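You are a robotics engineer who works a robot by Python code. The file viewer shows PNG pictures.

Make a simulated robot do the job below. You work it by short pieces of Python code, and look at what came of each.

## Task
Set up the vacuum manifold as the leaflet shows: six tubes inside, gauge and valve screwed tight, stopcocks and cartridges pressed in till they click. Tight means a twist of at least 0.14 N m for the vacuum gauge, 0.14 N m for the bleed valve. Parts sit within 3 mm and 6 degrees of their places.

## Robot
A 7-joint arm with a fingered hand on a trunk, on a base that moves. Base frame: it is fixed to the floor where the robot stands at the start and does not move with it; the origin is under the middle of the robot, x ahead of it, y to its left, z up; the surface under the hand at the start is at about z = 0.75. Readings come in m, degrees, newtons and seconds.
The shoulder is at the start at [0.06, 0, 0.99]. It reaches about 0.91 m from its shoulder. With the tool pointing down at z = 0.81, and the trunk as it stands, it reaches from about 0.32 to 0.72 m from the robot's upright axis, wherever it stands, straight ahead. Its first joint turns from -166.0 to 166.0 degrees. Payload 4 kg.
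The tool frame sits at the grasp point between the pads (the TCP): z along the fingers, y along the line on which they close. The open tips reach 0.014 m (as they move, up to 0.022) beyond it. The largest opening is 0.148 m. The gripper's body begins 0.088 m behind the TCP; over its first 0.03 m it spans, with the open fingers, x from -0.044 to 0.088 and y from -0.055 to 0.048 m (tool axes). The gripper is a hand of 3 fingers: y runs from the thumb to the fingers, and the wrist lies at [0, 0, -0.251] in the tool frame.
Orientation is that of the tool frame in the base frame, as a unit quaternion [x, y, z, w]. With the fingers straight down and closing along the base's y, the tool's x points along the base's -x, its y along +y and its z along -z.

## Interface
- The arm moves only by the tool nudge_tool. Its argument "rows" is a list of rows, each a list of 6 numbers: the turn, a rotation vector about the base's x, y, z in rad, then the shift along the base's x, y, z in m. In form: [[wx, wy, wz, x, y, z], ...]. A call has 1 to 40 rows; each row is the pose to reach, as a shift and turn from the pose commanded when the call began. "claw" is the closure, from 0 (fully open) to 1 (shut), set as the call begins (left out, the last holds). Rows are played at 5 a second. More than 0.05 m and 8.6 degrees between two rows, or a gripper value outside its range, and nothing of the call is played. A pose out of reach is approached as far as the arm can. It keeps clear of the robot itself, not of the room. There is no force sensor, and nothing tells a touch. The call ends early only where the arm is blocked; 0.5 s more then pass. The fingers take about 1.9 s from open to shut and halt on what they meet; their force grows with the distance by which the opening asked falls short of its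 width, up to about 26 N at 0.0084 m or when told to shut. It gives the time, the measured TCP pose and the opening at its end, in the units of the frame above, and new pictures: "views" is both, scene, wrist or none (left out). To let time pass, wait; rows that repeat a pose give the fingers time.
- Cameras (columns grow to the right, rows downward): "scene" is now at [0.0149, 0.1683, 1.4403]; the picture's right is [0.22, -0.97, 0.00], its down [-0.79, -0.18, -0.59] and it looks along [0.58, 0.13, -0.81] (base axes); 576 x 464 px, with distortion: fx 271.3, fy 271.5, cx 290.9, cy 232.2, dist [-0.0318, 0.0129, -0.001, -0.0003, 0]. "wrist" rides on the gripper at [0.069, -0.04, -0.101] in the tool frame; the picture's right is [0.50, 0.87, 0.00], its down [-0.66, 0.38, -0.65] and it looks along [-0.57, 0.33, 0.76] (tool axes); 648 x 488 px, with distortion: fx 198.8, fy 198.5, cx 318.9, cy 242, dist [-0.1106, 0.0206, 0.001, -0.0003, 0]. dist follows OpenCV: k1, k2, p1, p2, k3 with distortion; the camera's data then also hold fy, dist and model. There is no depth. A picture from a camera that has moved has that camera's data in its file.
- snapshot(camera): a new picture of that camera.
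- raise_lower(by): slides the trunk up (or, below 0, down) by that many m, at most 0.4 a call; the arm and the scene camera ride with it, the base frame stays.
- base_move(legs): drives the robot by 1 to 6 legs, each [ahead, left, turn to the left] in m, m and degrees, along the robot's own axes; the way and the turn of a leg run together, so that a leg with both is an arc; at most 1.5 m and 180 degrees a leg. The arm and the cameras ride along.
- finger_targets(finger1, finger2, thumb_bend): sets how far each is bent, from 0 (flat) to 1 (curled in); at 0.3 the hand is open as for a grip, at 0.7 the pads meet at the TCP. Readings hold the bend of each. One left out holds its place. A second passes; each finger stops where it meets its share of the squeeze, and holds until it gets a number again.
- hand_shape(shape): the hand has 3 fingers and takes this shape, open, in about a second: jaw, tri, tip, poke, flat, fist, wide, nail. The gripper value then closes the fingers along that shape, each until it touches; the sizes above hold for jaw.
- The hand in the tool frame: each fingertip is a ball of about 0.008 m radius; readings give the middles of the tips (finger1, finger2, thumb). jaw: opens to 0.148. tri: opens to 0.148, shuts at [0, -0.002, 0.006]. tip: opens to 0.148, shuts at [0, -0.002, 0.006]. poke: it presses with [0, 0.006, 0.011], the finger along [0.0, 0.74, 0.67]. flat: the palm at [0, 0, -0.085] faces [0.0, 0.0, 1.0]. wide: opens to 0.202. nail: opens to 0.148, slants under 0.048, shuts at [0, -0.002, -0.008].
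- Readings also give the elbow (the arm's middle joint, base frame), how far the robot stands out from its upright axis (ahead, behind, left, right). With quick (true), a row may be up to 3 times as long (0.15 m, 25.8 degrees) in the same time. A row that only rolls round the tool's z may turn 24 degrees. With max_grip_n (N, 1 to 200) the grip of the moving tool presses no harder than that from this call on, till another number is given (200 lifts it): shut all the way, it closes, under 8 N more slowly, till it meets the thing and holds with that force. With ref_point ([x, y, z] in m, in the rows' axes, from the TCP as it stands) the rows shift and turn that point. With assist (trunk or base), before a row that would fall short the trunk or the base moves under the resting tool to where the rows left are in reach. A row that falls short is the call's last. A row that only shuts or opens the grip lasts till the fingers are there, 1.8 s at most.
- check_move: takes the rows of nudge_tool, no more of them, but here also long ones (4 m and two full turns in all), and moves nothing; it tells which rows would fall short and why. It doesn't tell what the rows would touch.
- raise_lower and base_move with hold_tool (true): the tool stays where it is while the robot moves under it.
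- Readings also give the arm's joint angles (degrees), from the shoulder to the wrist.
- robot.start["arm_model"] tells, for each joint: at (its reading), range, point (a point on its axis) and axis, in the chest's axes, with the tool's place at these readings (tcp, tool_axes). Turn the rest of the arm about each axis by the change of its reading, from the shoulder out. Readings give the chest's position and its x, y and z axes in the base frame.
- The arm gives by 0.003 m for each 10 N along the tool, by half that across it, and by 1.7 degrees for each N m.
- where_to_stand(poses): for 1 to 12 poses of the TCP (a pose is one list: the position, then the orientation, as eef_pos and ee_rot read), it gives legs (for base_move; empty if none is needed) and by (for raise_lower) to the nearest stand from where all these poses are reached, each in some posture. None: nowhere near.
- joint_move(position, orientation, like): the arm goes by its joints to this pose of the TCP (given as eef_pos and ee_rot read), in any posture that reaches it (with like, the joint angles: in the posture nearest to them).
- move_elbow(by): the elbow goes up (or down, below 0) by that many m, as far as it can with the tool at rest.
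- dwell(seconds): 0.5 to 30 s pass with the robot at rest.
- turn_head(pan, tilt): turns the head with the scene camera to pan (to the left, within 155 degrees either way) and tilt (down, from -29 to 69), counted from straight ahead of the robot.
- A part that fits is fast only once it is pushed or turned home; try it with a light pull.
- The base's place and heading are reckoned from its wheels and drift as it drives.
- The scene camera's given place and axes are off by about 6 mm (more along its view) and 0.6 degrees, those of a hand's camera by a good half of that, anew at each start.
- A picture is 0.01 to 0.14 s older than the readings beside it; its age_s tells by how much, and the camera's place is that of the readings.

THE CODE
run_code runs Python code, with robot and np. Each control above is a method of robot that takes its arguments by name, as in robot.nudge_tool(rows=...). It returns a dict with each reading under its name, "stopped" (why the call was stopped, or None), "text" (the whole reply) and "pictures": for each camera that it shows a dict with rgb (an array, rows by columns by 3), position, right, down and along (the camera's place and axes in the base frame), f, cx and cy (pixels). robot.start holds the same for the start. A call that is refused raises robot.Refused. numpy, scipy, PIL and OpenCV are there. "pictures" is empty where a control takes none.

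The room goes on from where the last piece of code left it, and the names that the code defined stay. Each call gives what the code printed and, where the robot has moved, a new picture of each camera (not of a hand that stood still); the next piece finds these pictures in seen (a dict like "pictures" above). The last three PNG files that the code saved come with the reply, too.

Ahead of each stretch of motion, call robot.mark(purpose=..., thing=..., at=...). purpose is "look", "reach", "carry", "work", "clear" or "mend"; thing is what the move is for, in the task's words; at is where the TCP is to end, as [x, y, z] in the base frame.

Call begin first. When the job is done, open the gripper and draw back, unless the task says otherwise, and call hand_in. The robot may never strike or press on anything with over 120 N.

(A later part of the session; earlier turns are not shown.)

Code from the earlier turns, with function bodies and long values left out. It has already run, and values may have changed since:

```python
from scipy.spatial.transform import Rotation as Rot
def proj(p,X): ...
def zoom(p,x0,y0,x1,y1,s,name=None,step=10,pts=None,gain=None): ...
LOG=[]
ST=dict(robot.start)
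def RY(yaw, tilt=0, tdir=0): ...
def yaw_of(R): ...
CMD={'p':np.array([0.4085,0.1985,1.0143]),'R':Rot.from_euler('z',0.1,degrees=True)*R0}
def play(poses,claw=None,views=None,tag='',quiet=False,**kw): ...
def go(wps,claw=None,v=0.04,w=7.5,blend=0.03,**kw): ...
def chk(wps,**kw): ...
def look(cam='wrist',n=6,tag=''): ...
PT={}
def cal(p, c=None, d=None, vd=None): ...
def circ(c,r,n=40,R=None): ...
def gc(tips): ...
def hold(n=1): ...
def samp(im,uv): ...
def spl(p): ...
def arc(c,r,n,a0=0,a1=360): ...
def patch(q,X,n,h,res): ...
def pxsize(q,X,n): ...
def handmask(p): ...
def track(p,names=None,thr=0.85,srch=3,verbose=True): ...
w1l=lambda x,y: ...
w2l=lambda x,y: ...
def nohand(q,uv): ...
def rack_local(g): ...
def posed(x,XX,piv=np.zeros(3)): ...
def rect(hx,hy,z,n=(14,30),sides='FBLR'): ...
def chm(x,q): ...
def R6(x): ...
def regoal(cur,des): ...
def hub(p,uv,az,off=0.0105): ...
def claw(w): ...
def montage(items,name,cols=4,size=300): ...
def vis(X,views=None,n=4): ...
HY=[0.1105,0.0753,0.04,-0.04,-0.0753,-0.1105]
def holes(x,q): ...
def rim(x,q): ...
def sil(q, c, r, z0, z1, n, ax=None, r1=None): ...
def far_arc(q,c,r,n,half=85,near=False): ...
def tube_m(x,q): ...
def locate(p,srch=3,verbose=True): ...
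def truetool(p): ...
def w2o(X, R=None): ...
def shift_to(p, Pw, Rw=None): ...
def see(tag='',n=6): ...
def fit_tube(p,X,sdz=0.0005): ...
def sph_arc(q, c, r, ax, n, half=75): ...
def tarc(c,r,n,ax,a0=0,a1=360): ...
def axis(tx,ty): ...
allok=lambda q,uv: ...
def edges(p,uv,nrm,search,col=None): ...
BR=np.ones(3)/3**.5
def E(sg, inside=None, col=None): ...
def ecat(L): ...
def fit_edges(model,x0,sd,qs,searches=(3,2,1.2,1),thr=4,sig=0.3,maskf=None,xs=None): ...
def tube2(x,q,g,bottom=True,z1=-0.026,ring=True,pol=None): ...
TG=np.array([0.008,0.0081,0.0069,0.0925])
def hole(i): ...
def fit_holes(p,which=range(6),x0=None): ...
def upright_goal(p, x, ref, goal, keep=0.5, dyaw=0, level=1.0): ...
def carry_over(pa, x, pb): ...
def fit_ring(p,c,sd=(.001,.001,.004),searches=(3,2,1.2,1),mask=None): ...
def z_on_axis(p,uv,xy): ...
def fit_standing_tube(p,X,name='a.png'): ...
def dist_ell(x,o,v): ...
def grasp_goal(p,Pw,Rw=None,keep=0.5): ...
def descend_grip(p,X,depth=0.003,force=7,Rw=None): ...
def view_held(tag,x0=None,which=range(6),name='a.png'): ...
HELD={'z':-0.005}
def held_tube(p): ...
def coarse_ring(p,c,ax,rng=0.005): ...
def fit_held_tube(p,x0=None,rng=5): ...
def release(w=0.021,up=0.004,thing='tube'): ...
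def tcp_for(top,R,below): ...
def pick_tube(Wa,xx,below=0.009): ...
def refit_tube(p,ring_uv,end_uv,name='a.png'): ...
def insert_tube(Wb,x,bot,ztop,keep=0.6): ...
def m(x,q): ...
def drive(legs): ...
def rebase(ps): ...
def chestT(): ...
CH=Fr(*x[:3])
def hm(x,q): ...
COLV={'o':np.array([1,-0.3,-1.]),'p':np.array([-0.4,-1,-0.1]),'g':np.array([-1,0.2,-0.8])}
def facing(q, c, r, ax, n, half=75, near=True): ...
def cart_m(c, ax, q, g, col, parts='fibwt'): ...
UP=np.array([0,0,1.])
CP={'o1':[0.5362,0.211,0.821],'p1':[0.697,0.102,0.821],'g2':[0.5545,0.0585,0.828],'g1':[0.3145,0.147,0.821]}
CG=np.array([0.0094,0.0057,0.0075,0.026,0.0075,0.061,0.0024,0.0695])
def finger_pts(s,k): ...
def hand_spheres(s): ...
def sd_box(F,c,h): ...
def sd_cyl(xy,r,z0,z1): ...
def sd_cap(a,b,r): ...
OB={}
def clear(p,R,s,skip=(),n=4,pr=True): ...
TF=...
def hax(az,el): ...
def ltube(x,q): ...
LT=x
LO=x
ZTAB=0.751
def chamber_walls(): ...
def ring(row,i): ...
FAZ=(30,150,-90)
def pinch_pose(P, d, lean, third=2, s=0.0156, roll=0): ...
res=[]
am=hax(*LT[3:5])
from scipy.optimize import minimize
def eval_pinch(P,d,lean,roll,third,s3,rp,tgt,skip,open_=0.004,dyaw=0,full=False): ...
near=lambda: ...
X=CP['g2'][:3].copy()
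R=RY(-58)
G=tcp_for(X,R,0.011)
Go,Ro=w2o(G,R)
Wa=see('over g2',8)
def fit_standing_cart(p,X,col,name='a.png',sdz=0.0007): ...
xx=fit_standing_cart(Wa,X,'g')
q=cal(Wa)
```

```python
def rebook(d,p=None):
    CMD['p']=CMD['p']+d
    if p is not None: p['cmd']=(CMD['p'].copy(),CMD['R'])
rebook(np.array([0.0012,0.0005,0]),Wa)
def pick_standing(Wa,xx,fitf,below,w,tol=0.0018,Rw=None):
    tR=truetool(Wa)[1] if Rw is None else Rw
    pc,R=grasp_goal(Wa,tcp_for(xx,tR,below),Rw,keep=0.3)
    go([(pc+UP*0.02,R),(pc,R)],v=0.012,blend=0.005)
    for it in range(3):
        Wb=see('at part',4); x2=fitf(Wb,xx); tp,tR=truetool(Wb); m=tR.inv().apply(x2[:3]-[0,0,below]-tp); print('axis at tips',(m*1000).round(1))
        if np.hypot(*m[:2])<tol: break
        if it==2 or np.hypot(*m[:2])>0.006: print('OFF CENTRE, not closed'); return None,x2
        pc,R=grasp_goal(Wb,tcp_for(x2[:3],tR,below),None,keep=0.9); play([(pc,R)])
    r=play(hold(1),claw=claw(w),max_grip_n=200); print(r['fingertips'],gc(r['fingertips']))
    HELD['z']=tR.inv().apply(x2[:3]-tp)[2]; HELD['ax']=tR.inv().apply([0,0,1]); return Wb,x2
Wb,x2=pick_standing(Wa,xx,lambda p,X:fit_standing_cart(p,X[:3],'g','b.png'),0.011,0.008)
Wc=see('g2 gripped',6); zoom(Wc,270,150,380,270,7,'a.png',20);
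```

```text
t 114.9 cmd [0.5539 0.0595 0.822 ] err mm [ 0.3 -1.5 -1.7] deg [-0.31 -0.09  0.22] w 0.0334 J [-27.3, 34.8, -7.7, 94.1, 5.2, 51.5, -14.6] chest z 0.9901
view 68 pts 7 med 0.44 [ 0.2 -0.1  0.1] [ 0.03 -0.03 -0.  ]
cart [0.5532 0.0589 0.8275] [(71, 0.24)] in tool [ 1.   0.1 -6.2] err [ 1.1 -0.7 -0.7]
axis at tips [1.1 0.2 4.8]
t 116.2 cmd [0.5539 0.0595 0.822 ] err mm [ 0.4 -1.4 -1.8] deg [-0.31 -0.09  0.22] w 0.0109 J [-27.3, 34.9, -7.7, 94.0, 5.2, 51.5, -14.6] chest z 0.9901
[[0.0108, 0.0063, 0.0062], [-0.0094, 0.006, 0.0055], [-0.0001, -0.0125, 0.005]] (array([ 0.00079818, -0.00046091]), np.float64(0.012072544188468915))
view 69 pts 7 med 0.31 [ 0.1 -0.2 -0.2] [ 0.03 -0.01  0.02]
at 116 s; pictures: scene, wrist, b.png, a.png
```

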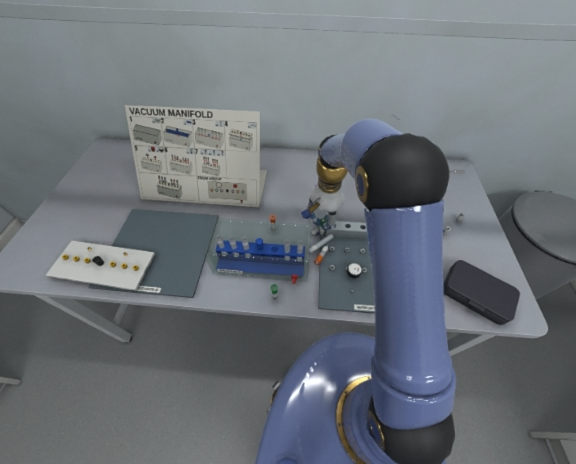

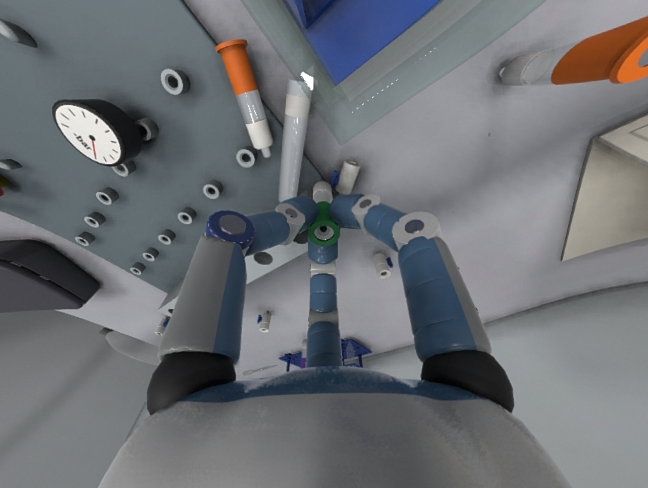

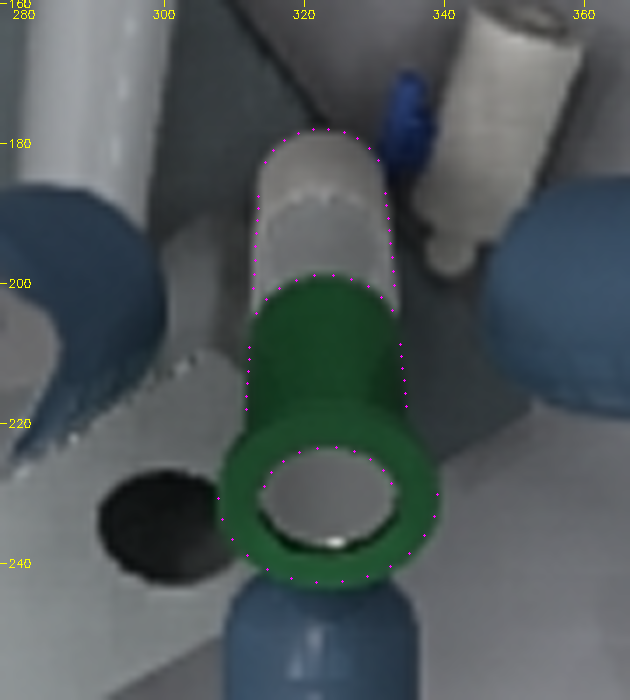

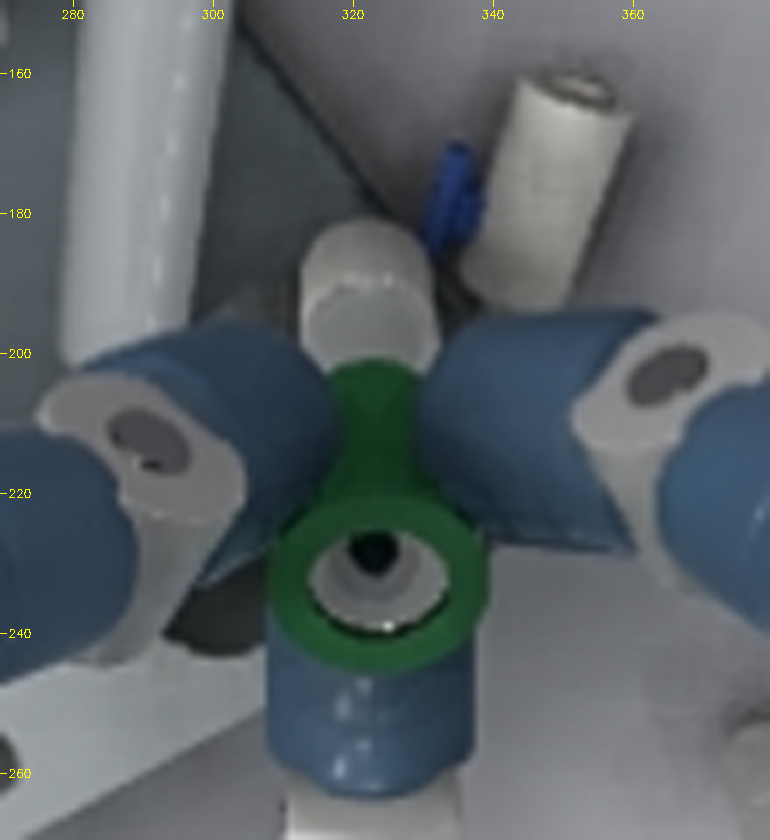

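```python
def fit_held_cart(p,col,x0=None,name='a.png',extra=None):
    q=cal(p); tp,tR=truetool(p); x0=held_tube(p) if x0 is None else np.array(x0); ax0=axis(x0[3],x0[4])
    c,sd,st0=fit_edges(lambda x,q:cart_m(x,ax0,q,CG,col,'fi'),x0[:3],[.002,.002,.0008],[q],searches=(4,2.5,1.2,1),thr=5)
    def mm(x,q):
        ax=axis(x[3],x[4]); c=x[:3]; C=COLV[col]
        return ecat([E(facing(q,c,CG[0],ax,14,100,False),c,C),E(facing(q,c,CG[1],ax,10,80,True),c,-C),E(facing(q,c-ax*CG[3],CG[2],ax,8,45),c-ax*0.015,C),E(facing(q,c-ax*CG[5],CG[4],ax,14,80))]+[E(s) for s in sil(q,c,CG[4],-CG[5]+0.001,-0.042,6,ax)])
    best=None
    for tx in np.arange(-7,7.1,0.7):
        for ty in np.arange(-7,7.1,0.7):
            xx=np.r_[c,x0[3]+tx,x0[4]+ty]; X,X2,_,_=mm(xx,q); X,X2=X[24:],X2[24:]; uv=proj(q,X); t=proj(q,X2)-uv; t/=np.linalg.norm(t,axis=1,keepdims=True); n=np.c_[t[:,1],-t[:,0]]
            s=np.sqrt(np.linalg.norm(samp(spl(p),uv+0.7*n)-samp(spl(p),uv-0.7*n),axis=1)).mean()
            if best is None or s>best[0]: best=(s,xx)
    x,sd,st=fit_edges(mm,best[1],[.001,.001,.0008,2,2],[q],searches=(1.5,1.2,1),thr=3)
    tip=x[:3]-axis(x[3],x[4])*CG[7]
    print('held',x.round(4),st,'top in tool',(tR.inv().apply(x[:3]-tp)*1000).round(1),'tip in tool',(tR.inv().apply(tip-tp)*1000).round(1),'err',((w2o(tp)-p['cmd'][0])*1000).round(1))
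    pts=mm(x,q)[0]; pts=np.r_[pts,[tip]] if extra is None else np.r_[pts,[tip],extra]
    uv=proj(q,x[:3]-axis(x[3],x[4])*0.03)[0]; zoom(p,uv[0]-50,uv[1]-50,uv[0]+50,uv[1]+55,7,name,20,pts=proj(q,pts)); return x,tip
def fit_rings(p,names):
    def m(x,q): return ecat([E(arc(ring(*n)+x[:3],x[3],16),ring(*n)+x[:3],BR) for n in names]+[E(facing(q,ring(*n)+x[:3]-[0,0,0.0012],0.0027,UP,6,70,False),ring(*n)+x[:3],-BR) for n in names])
    x,sd,st=fit_edges(m,[0,0,0,0.0062],[.001,.001,.0005,.0005],[cal(p)],searches=(2,1.2,1),maskf=nohand); print('rings',(x*1000).round(2),st); return x
SK=ring('B',4); robot.mark(purpose='mend',thing='green cartridge',at=w2o(SK+[0,0,0.055]).tolist())
p0=CMD['p'].copy(); So=w2o(SK)
r=go([(p0+[-0.002,0.001,0.05],CMD['R'],0.02),([So[0],So[1]+0.02,0.875],CMD['R']),(So+[0,0,0.077],CMD['R'],0.02)],blend=0.012); print(r['fingertips'])
Wa=see('g2 over ring',8); dx=fit_rings(Wa,[('B',3),('B',4),('B',5),('A',4),('A',5),('B',2)]); SK=SK+dx[:3]
x,tip=fit_held_cart(Wa,'g',extra=circ(SK,0.0062)); print('tip off',((tip-SK)*1000).round(1))
```

```text
t 118.7 cmd [ 0.5234 -0.1169  0.846 ] err mm [-0.7 -1.9 -1.6] deg [-0.1   0.06 -0.29] w 0.0109 J [-11.3, 23.6, -12.9, 108.9, 6.8, 48.2, -37.0] chest z 0.9903
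[[0.0108, 0.0063, 0.0062], [-0.0115, 0.0056, 0.0044], [0.0001, -0.0129, 0.0051]]
view 70 pts 7 med 0.20 [ 0.8 -0.3  0.4] [-0.01 -0.03  0.04]
rings [ 0.83 -0.13  0.38  7.01] [(107, 0.13)]
held [ 0.5209 -0.1181  0.8538 -1.4362  1.0806] [(56, 0.12)] top in tool [ 1.8 -0.4 -9. ] tip in tool [-0.1  0.4 60.5] err [-0.1 -1.5 -1.2]
tip off [-0.5 -1.4 15. ]
at 119 s; pictures: scene, wrist, a.png
```

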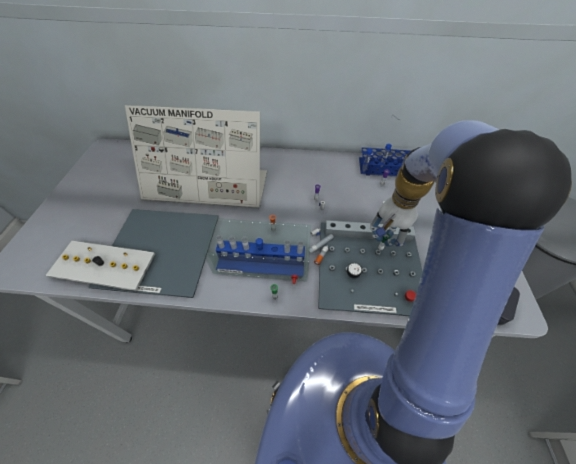

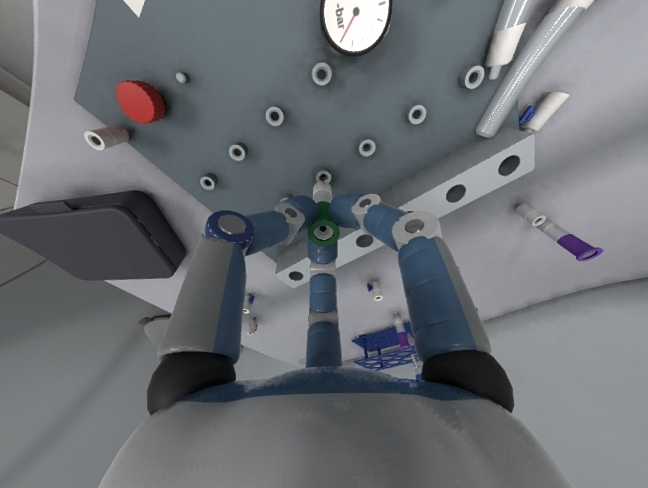

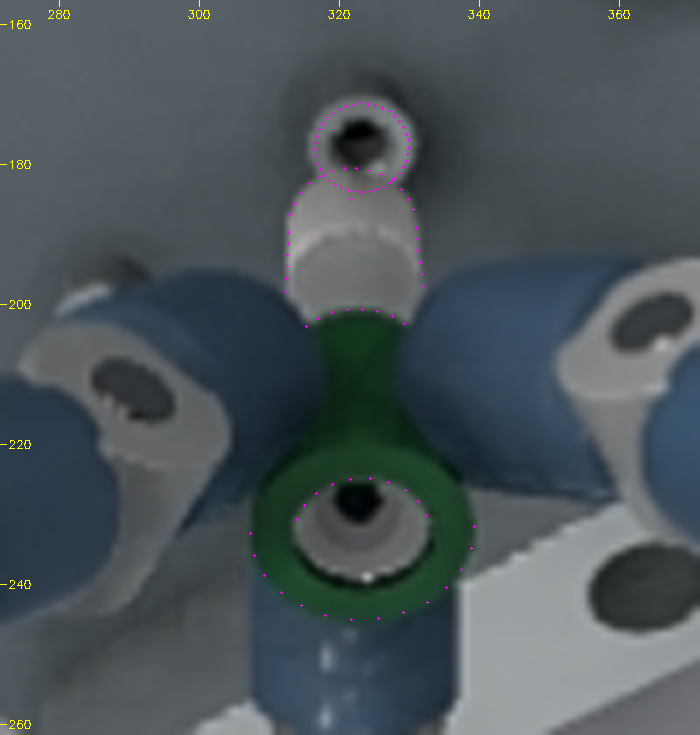

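```python
p,R=upright_goal(Wa,x,tip,SK+[0,0,0.004],keep=0.5)
go([(p+[0,0,0.005],R),(p,R)],v=0.006,blend=0.002)
Wb=see('g2 at ring',8); dx=fit_rings(Wb,[('B',3),('B',5),('A',4),('A',5),('B',2)]); SK=ring('B',4)+dx[:3]
x,tip=fit_held_cart(Wb,'g',carry_over(Wa,x,Wb),extra=circ(SK,0.007)); print('tip off',((tip-SK)*1000).round(1),ST['fingertips'])
```

```text
t 119.8 cmd [ 0.5253 -0.1174  0.835 ] err mm [ 0.1 -0.9 -1. ] deg [-0.12 -0.4  -0.29] w 0.0118 J [-9.9, 25.7, -12.1, 107.7, 8.3, 48.4, -38.6] chest z 0.9903
view 71 pts 7 med 0.28 [ 0.5 -0.3 -0.8] [-0.01 -0.02  0.02]
rings [ 0.72 -0.2   0.7   7.01] [(87, 0.13)]
held [ 0.5236 -0.1176  0.844  -0.3047  0.9661] [(54, 0.12)] top in tool [ 2.5 -0.8 -9.9] tip in tool [-0.2 -0.7 59.6] err [ 1.2 -0.8 -1. ]
tip off [ 1.  -0.7  4.8] [[0.0108, 0.0063, 0.0062], [-0.0115, 0.0056, 0.0044], [0.0001, -0.0129, 0.0051]]
at 120 s; pictures: scene, wrist, a.png
```

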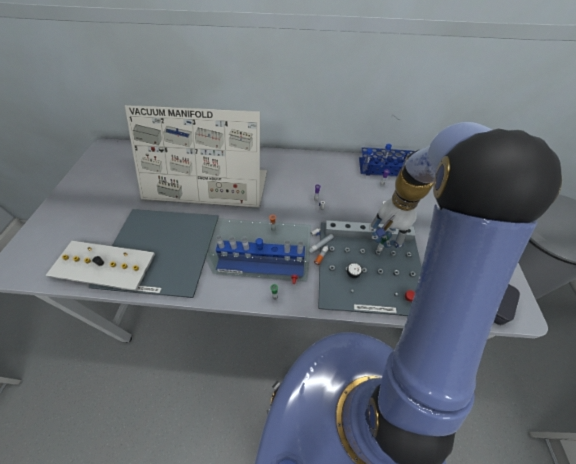

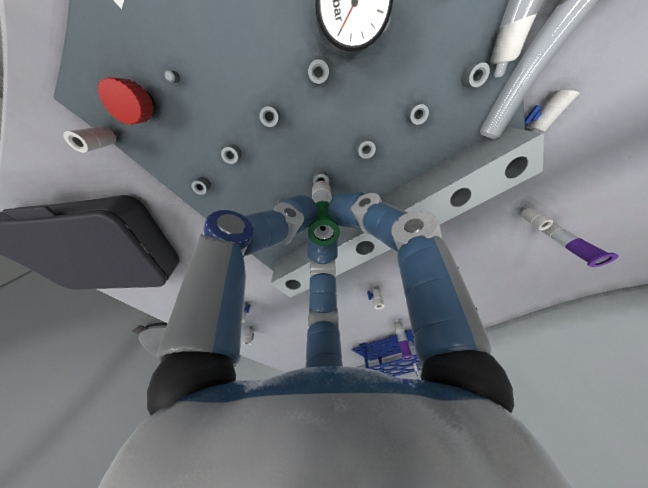

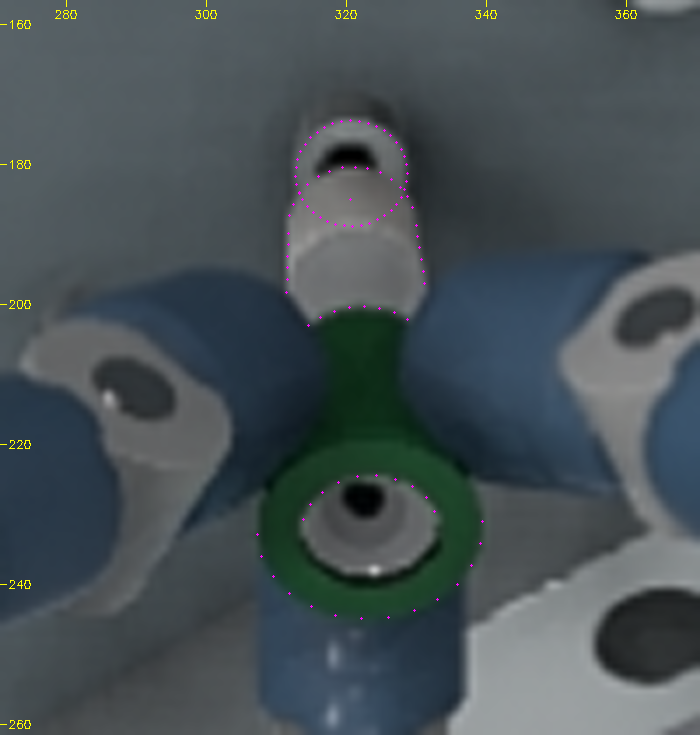

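```python
x_,sd,st=fit_edges(lambda x,q:cart_m(x[:3],UP,q,x[3:],'g','fibw'),np.r_[0.553,0.059,0.8277,CG],[.001,.001,.0003,.0007,.0007,.0005,.003,.0005,.003,1e-6,1e-6],[cal(LOG[i]) for i in(67,68)],searches=(2,1.2,1),thr=4); print(x_.round(4),st)
CG[:6]=x_[3:9]
HELD['z']=-0.0065
xg,tipg=fit_held_cart(LOG[69],'g',name='b.png')
x,tip=fit_held_cart(Wb,'g',extra=circ(SK,0.007)); print('tip off',((tip-SK)*1000).round(1))
```

```text
[0.5527 0.0591 0.828  0.0095 0.0057 0.0074 0.0259 0.0077 0.0594 0.0024
 0.0695] [(71, 0.14), (71, 0.13)]
held [ 0.553   0.0592  0.8289 -0.8611  1.2089] [(56, 0.13)] top in tool [ 1.2  0.1 -8.1] tip in tool [-0.2  0.3 61.4] err [ 1.1 -0.6 -1.1]
held [ 0.5246 -0.1181  0.8424  0.475   0.5618] [(57, 0.13)] top in tool [ 1.6 -0.3 -8.3] tip in tool [-0.3 -0.7 61.2] err [ 1.2 -0.8 -1. ]
tip off [ 0.9 -0.7  3.2]
at 120 s; pictures: b.png, a.png
```

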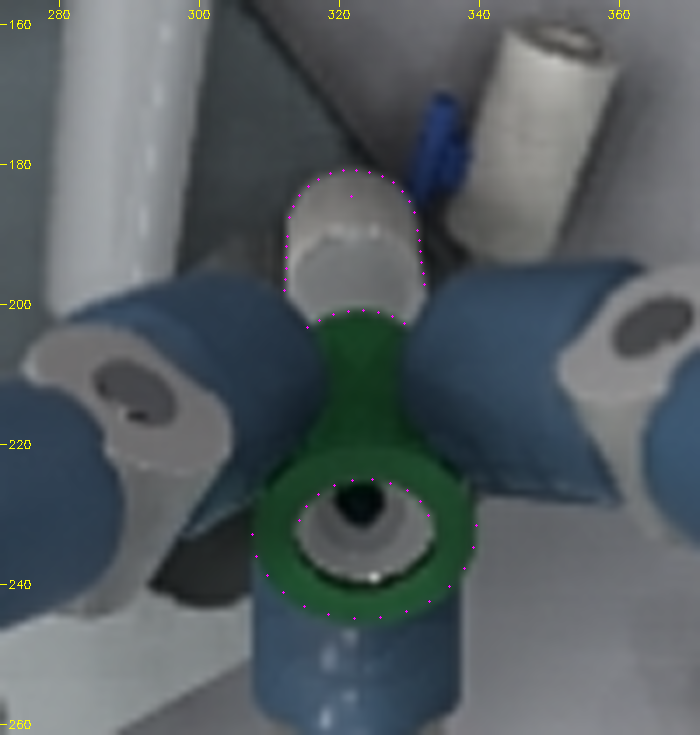

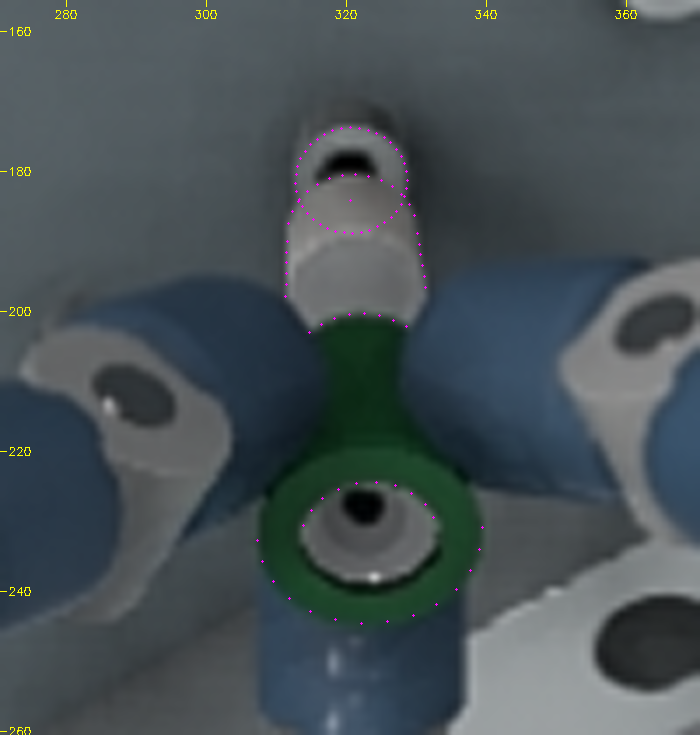

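```python
p,R=upright_goal(Wb,x,tip,SK+[0,0,0.002],keep=0.8)
go([(p,R),(p+[0,0,-0.0105],R)],v=0.004,blend=0.001)
Wc=see('g2 in ring',8); dx=fit_rings(Wc,[('B',3),('B',5),('A',4),('A',5),('B',2)]); SK=ring('B',4)+dx[:3]
x,tip=fit_held_cart(Wc,'g',carry_over(Wb,x,Wc),extra=circ(SK,0.007)); print('tip off',((tip-SK)*1000).round(1),ST['fingertips'])
```

```text
t 121.0 cmd [ 0.5241 -0.1175  0.8233] err mm [0.2 0.4 0.3] deg [-0.18 -0.2  -0.2 ] w 0.0114 J [-9.3, 26.5, -11.5, 108.8, 9.2, 46.3, -39.5] chest z 0.9903
view 72 pts 6 med 0.24 [-0.2 -0.3  0.2] [-0.01 -0.   -0.  ]
rings [ 0.79 -0.2   0.53  6.97] [(86, 0.12)]
held [ 0.5233 -0.1171  0.8316  0.2442  0.4633] [(57, 0.14)] top in tool [ 1.7 -0.2 -8.5] tip in tool [-0.6 -1.  61. ] err [ 1.2  0.2 -0.2]
tip off [-0.1  0.4 -7.4] [[0.0108, 0.0063, 0.0062], [-0.0115, 0.0056, 0.0044], [0.0001, -0.0129, 0.0051]]
at 121 s; pictures: scene, wrist, a.png
```

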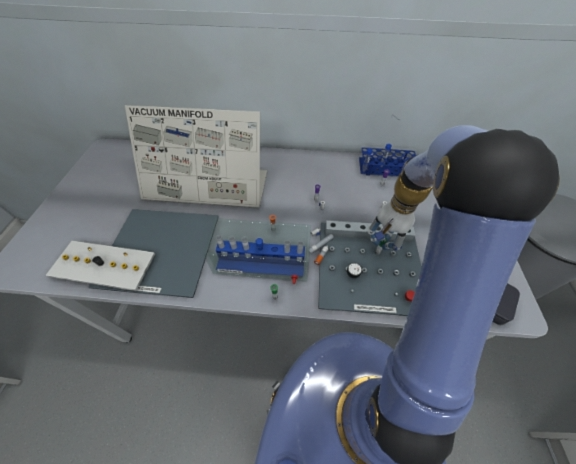

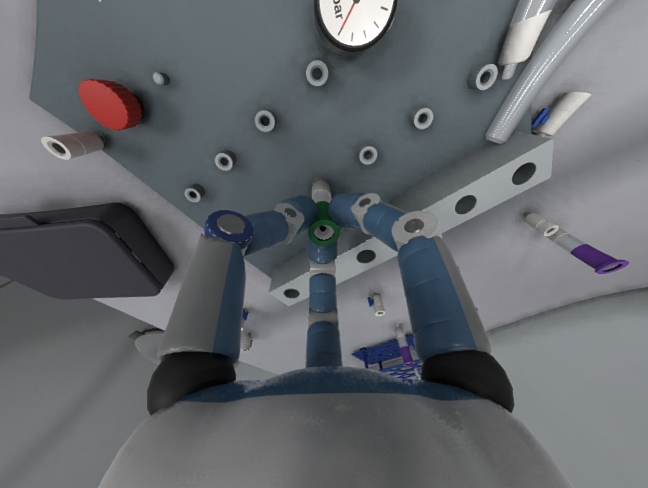

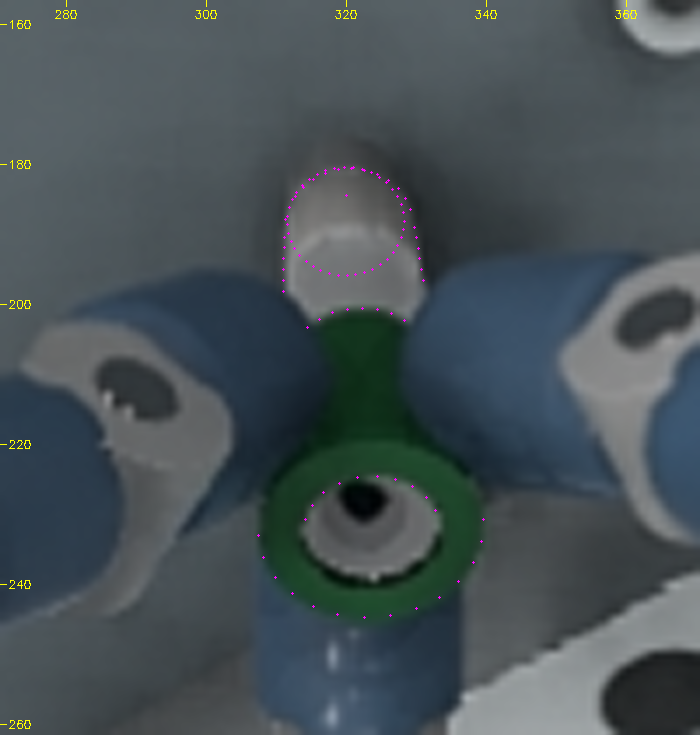

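```python
CP['g2']=np.r_[SK[:2],0.829]; OB['g2']=sd_cyl(SK[:2].copy(),0.0095,0.75,0.83)
def ltube2(x,q):
    ax=hax(x[3],x[4]); c=np.array(x[:3])
    return ecat([E(s,c-ax*0.05,BR) for s in sil(q,c,0.008,-0.083,-0.028,16,ax)]+[E(facing(q,c-ax*x[5],0.008,ax,8,50),c-ax*0.017,BR),E(facing(q,c-ax*x[6],0.008,ax,8,50),c-ax*0.017,BR)])
x,sd,st=fit_edges(ltube2,np.r_[LT,0.022,0.010],[.002,.002,.0005,2,.7,.003,.003],[cal(LOG[i]) for i in(67,68,70,72)],searches=(2.5,2,1.2,1),thr=3,maskf=nohand); print(x.round(4),st); LT=x[:5]; LAB=x[5:]
am=hax(*LT[3:5]); OB['t6']=sd_cap(LT[:3]-am*0.006,LT[:3]-am*0.084,0.008)
x,sd,st=fit_edges(lambda x,q:cart_m(x[:3],hax(x[3],x[4]),q,CG,'o','bw'),LO,[.002,.002,.001,2,2],[cal(LOG[i]) for i in(67,68,65)],searches=(2.5,2,1.2,1),thr=3); print('orange',x.round(4),st); LO=x
OB['orange2']=sd_cap(LO[:3]-hax(*LO[3:])*0.005,LO[:3]-hax(*LO[3:])*0.054,0.008); OB['orange2tip']=sd_cap(LO[:3]-hax(*LO[3:])*0.06,LO[:3]-hax(*LO[3:])*0.068,0.0025)
zoom(LOG[68],215,30,365,215,6,'a.png',20,pts=proj(cal(LOG[68]),np.r_[ltube2(np.r_[LT,LAB],cal(LOG[68]))[0],[LT[:3],LT[:3]-am*0.09],cart_m(LO[:3],hax(*LO[3:]),cal(LOG[68]),CG,'o')[0]]))
for l,lean,dy in((0.062,19,6),(0.061,19,8),(0.060,20,10),(0.062,17,8),(0.063,19,10)):
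    o,p,R=eval_pinch(LT[:3]-am*l+[0,0,0.0005],am,lean,0,2,0.046,0.008,'t6',near(),0.003,dy,True); print(l,lean,dy,o[:6])
o,Pp,Rp=eval_pinch(LT[:3]-am*0.0615+[0,0,0.0005],am,19,0,2,0.046,0.008,'t6',near(),0.003,8,True); print(Pp,yaw_of(Rp))
for h in(0.01,0.02,0.03,0.05): print(h,clear(Pp+[0,0,h],Rp,[0.022,0.022,0.046],skip=('t6',),pr=False)[:3])
print(chk([(CMD['p']+[0,0,0.05],CMD['R']),w2o(Pp+[0,0,0.11],Rp),w2o(Pp,Rp)]))
```

```text
[ 4.795000e-01  8.180000e-02  7.669000e-01  1.413816e+02 -1.745000e-01
  2.190000e-02  1.000000e-02] [(47, 0.15), (39, 0.22), (22, 0.06), (21, 0.0)]
orange [ 4.439000e-01  5.440000e-02  7.663000e-01  1.624541e+02 -8.960000e-02] [(44, 0.13), (46, 0.15), (44, 0.37)]
0.062 19 6 [(2.28, 't6', 'thtip'), (2.53, 'tray', 'f1tip'), (3.27, 'orange2tip', 'f2tip'), (3.63, 'block', 'f1mid'), (3.66, 'ringB1', 'f2tip'), (4.63, 'chamber', 'thmid')]
0.061 19 8 [(2.53, 'tray', 'f1tip'), (2.86, 't6', 'thtip'), (2.92, 'orange2tip', 'f2tip'), (3.7, 'ringB1', 'f2tip'), (5.26, 'chamber', 'thmid'), (5.85, 'block', 'f1mid')]
0.06 20 10 [(2.48, 'tray', 'f2tip'), (2.55, 'orange2tip', 'f2tip'), (3.78, 'ringB1', 'f2tip'), (4.34, 't6', 'thtip'), (6.72, 'chamber', 'thmid'), (7.16, 'lyingSC', 'f1tip')]
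0.062 17 8 [(1.24, 't6', 'thtip'), (2.64, 'tray', 'f1tip'), (3.95, 'orange2tip', 'f2tip'), (4.33, 'ringB1', 'f2tip'), (4.39, 'chamber', 'thmid'), (5.7, 'block', 'f1mid')]
0.063 19 10 [(2.54, 'tray', 'f1tip'), (3.56, 't6', 'thtip'), (5.57, 'orange2tip', 'f2tip'), (5.79, 'ringB1', 'f2tip'), (5.87, 'block', 'f1mid'), (7.29, 'lyingSC', 'f1tip')]
[0.5227874  0.0461727  0.77556147] -120.6183934180772
0.01 [(5.6, 'chamber', 'thmid'), (6.3, 'block', 'f1tip'), (6.5, 'ringB1', 'f2tip')]
0.02 [(5.6, 'chamber', 'thmid'), (6.5, 'block', 'f1tip'), (13.3, 'ringB1', 'f2tip')]
0.03 [(6.4, 'chamber', 'thmid'), (8.6, 'block', 'f1tip'), (21.9, 'ringB1', 'f2tip')]
0.05 [(8.2, 'chamber', 'thmid'), (20.3, 'block', 'f1tip'), (40.7, 'ringB1', 'f2tip')]
every row is in reach
fingertips at the last pose, as now bent (base frame): [[0.533, 0.053, 0.768], [0.522, 0.034, 0.769], [0.513, 0.053, 0.775]]
at 121 s; pictures: scene, wrist, a.png
```

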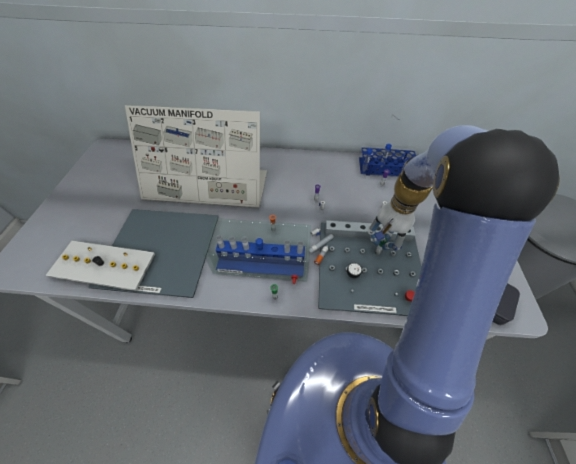

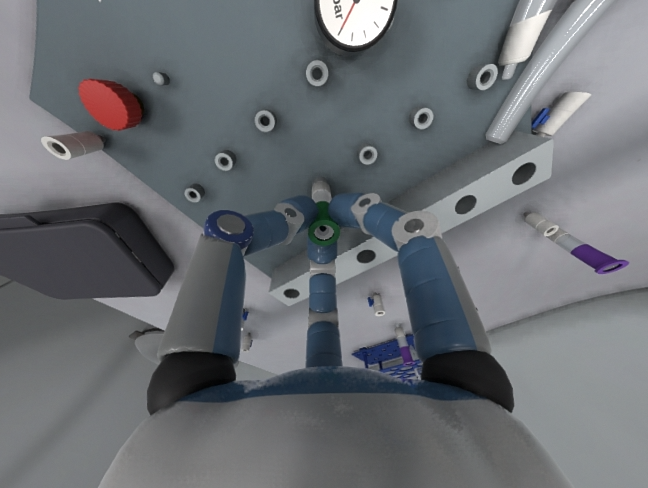

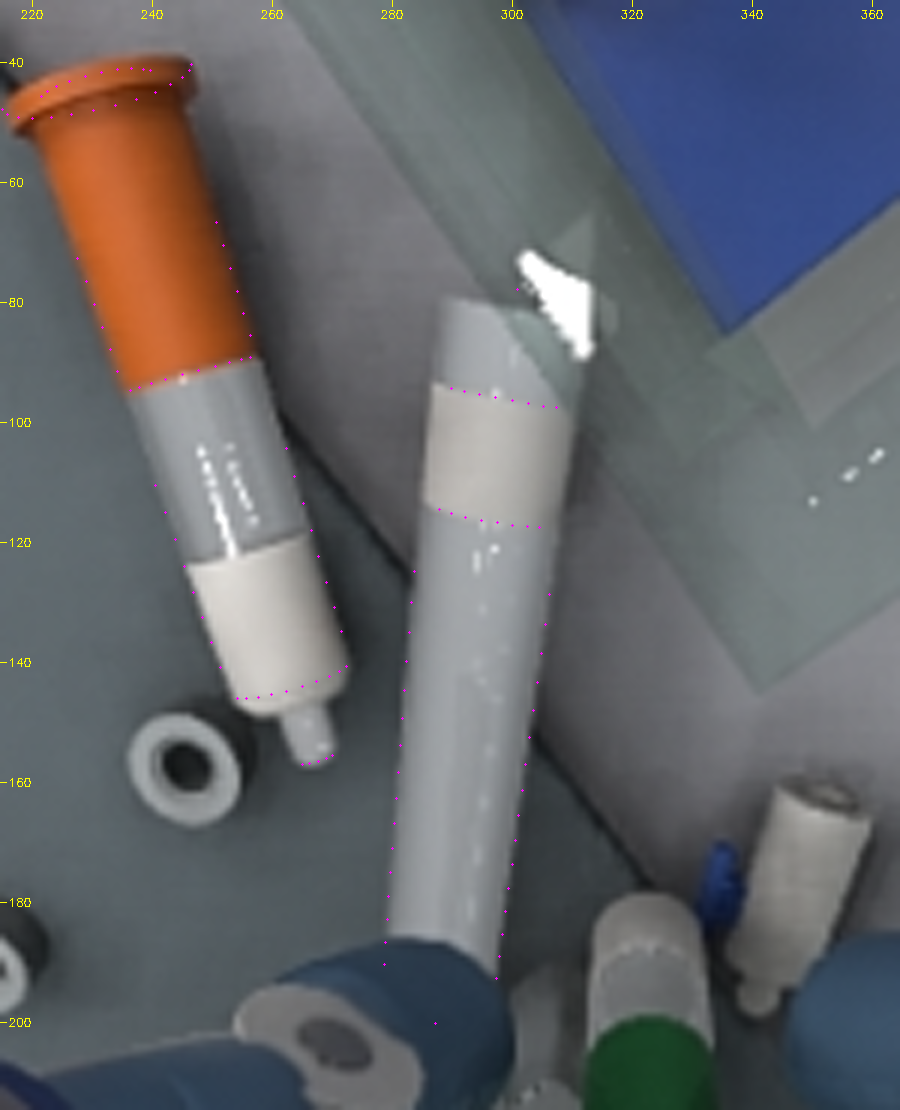

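```python
import inspect
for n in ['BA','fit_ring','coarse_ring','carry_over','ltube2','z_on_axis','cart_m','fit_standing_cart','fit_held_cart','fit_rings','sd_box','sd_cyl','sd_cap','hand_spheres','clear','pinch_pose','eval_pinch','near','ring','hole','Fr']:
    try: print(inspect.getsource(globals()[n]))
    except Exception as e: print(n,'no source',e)
print(TG,HY,CG,COLV,CP,LT,LO,Pp,Rp.as_quat(),list(OB.keys()))
```

```text
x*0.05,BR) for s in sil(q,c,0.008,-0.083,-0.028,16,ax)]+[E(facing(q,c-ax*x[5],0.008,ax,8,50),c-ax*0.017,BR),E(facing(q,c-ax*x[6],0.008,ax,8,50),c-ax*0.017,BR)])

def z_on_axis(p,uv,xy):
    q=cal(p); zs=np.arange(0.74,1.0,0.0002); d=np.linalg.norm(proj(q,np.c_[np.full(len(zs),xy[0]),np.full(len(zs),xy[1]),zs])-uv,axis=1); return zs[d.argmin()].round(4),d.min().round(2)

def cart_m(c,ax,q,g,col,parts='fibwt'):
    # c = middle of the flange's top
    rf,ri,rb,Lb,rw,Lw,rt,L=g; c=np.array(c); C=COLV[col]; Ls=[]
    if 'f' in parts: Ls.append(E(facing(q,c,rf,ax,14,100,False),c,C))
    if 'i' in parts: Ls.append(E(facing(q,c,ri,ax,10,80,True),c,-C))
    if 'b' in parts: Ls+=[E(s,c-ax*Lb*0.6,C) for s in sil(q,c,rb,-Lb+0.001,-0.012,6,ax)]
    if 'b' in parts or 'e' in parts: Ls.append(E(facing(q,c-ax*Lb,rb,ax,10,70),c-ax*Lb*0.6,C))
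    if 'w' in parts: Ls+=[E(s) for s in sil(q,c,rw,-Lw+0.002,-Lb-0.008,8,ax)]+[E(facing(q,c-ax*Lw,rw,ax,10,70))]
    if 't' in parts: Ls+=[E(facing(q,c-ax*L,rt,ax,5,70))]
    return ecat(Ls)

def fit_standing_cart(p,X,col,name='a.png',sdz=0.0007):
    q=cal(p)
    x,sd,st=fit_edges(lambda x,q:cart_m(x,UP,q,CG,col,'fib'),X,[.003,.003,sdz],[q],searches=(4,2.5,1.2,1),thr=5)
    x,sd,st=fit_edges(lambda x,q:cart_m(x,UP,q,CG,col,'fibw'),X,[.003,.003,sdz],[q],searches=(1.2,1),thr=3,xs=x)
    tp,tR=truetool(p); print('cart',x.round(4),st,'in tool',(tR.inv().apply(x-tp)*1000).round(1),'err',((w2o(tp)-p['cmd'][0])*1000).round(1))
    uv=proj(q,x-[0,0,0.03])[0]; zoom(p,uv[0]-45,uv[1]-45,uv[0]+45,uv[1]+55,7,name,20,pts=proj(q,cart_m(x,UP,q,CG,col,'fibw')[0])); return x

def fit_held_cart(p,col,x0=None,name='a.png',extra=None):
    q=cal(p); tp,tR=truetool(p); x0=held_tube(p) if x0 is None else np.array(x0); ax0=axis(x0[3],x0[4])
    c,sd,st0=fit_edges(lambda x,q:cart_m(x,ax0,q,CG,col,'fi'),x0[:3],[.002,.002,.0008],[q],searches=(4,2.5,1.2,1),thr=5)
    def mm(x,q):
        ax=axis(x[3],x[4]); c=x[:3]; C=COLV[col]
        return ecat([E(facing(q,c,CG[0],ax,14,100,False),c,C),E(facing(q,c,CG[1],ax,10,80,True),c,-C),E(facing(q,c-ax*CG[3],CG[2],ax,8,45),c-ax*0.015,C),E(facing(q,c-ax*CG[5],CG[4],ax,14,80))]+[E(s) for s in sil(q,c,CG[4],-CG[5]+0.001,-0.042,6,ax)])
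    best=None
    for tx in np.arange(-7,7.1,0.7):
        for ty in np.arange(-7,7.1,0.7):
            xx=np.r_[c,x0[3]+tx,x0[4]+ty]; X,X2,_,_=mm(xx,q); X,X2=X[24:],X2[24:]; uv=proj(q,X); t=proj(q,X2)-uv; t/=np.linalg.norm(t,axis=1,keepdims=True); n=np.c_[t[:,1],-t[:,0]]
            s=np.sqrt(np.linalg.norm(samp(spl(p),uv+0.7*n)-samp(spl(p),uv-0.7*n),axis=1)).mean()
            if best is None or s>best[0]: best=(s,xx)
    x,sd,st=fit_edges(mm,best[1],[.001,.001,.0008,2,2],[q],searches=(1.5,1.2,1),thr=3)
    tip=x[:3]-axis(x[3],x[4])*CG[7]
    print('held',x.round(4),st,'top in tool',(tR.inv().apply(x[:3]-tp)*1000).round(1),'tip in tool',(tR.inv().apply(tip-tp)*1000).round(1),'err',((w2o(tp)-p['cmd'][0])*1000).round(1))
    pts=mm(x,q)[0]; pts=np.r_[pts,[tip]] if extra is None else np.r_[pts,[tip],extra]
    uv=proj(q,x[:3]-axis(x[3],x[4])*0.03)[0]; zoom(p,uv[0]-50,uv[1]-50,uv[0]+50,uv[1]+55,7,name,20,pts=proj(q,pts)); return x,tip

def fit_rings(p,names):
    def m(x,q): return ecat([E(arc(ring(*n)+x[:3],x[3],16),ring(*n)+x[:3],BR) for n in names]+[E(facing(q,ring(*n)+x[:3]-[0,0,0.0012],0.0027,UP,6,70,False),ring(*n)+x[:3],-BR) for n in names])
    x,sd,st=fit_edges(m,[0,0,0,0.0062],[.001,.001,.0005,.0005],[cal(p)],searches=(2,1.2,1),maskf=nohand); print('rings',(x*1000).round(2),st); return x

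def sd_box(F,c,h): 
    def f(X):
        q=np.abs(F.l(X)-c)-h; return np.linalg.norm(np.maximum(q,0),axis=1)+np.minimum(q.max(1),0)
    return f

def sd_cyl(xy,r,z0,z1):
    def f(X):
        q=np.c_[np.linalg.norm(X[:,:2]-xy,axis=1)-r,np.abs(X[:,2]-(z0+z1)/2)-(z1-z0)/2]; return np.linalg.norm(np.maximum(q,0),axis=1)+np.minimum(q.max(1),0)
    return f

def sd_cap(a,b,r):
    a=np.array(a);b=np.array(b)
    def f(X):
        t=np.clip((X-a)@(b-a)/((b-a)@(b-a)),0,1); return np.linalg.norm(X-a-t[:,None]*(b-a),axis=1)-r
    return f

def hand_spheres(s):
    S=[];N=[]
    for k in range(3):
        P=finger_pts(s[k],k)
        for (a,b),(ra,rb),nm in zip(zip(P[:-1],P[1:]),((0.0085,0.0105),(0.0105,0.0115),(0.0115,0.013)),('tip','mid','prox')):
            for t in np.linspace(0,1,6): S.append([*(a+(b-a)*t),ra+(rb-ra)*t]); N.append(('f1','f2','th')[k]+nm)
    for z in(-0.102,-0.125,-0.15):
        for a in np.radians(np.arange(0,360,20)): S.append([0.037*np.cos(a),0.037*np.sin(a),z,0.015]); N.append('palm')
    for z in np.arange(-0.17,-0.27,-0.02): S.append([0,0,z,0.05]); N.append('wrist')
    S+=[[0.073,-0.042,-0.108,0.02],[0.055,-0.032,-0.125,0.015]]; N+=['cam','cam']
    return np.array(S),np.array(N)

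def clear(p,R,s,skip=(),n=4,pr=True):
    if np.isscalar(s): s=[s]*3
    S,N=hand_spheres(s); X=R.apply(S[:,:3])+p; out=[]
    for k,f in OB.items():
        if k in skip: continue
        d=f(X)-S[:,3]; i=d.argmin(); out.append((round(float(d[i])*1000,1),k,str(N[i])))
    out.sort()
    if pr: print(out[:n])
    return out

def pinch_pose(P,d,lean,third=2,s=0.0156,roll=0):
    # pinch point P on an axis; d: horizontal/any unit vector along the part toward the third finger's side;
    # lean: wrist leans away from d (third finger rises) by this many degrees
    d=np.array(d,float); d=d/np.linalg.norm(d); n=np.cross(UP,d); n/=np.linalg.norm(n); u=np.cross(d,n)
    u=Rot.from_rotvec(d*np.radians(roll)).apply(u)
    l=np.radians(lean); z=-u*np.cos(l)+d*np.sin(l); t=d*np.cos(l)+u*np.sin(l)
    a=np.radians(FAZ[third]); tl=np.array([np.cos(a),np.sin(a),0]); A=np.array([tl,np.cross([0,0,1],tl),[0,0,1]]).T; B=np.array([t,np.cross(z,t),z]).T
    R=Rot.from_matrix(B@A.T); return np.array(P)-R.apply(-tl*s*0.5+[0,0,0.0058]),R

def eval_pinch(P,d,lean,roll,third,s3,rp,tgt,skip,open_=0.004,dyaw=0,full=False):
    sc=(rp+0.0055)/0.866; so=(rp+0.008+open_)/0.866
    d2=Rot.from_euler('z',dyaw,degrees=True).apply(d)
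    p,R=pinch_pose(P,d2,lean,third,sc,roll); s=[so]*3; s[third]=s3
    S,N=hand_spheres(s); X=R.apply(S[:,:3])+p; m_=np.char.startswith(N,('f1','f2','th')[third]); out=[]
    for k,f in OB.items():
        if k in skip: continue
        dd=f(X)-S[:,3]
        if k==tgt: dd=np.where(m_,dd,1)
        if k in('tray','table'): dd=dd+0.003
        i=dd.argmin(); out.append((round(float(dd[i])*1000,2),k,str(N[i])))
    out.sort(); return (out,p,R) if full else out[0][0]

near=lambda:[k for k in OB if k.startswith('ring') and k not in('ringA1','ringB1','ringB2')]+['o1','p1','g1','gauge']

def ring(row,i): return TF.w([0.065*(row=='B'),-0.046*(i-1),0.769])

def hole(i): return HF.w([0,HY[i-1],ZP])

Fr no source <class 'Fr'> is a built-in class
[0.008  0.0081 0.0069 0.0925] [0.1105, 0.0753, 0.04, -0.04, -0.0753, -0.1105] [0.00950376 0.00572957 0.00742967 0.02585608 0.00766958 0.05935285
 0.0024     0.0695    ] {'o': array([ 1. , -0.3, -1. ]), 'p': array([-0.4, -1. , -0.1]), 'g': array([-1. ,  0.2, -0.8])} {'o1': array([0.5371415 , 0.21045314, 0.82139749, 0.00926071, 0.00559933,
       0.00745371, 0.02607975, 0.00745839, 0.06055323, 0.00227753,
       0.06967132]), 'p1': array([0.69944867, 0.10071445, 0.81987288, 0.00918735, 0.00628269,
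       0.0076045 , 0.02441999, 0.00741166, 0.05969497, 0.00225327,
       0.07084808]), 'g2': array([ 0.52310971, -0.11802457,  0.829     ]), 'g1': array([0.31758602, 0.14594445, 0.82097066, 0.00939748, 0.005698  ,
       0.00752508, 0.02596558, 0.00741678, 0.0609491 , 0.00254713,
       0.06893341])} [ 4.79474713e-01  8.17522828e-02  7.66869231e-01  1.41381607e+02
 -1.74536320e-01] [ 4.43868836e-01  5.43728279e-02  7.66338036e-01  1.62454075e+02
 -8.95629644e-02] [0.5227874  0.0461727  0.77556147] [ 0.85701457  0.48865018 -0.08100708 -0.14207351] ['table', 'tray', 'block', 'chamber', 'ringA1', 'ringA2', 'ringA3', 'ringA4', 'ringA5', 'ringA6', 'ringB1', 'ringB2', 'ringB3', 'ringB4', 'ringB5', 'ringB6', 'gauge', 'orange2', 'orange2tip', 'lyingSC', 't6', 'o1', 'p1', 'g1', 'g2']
at 121 s; pictures: none, as the robot has not moved
```

```python
print(FAZ,ST.keys())
S=look('scene',6,'resume'); locate(S)
zoom(S,100,60,576,400,2.5,'a.png',40)
```

```text
(30, 150, -90) dict_keys(['stopped', 'text', 't', 'eef_pos', 'ee_rot', 'width', 'shape', 'bend', 'fingertips', 'joint angles', 'elbow', 'trunk travel left (down, up)', 'robot x, y, heading', 'stands out', 'chest position', 'chest axes', 'head pan, tilt', 'pictures', 'arm_model', "joints allow a turn about the tool's z of"])
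view 73 pts 49 med 0.11 [-0.   0.   0.3] [ 0.02 -0.    0.03]
at 121 s; pictures: a.png
```

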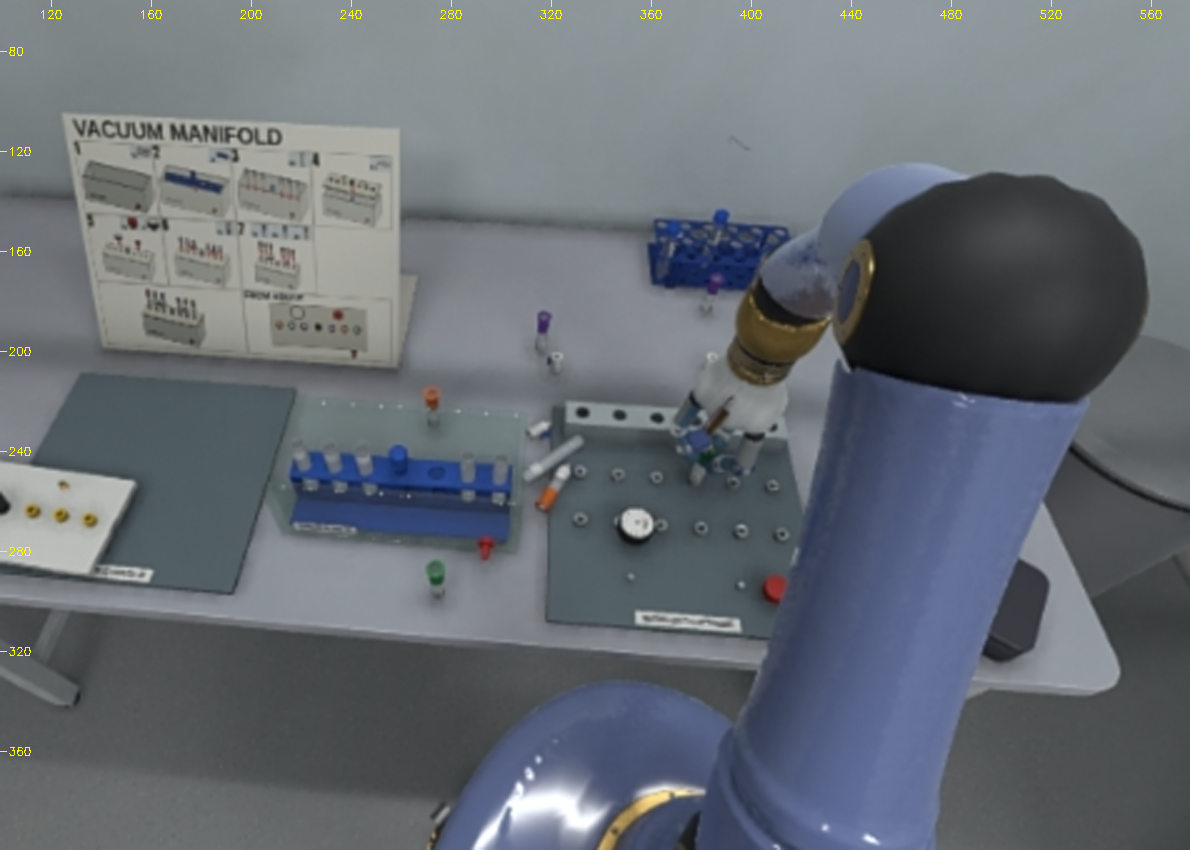

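```python
p0=release(0.026,thing='green cartridge')
go([(p0+[0,0,0.055],CMD['R'])],v=0.02)
W=see('g2 parked',4)
zoom(W,60,40,600,400,2.2,'a.png',40)
print(ST['fingertips'],ST['bend'])
```

```text
t 124.0 cmd [ 0.5241 -0.1175  0.8783] err mm [ 1.4 -0.8 -0.3] deg [-0.18 -0.2  -0.2 ] w 0.0265 J [-9.8, 21.4, -12.2, 105.3, 7.3, 54.8, -37.7] chest z 0.9903
view 74 pts 7 med 0.15 [ 0.  -0.2  0.7] [ 0.01 -0.03 -0.01]
[[0.0175, 0.0104, 0.0066], [-0.0176, 0.0107, 0.0061], [0.0001, -0.0209, 0.0058]] [0.63, 0.63, 0.62]
at 124 s; pictures: scene, wrist, a.png
```

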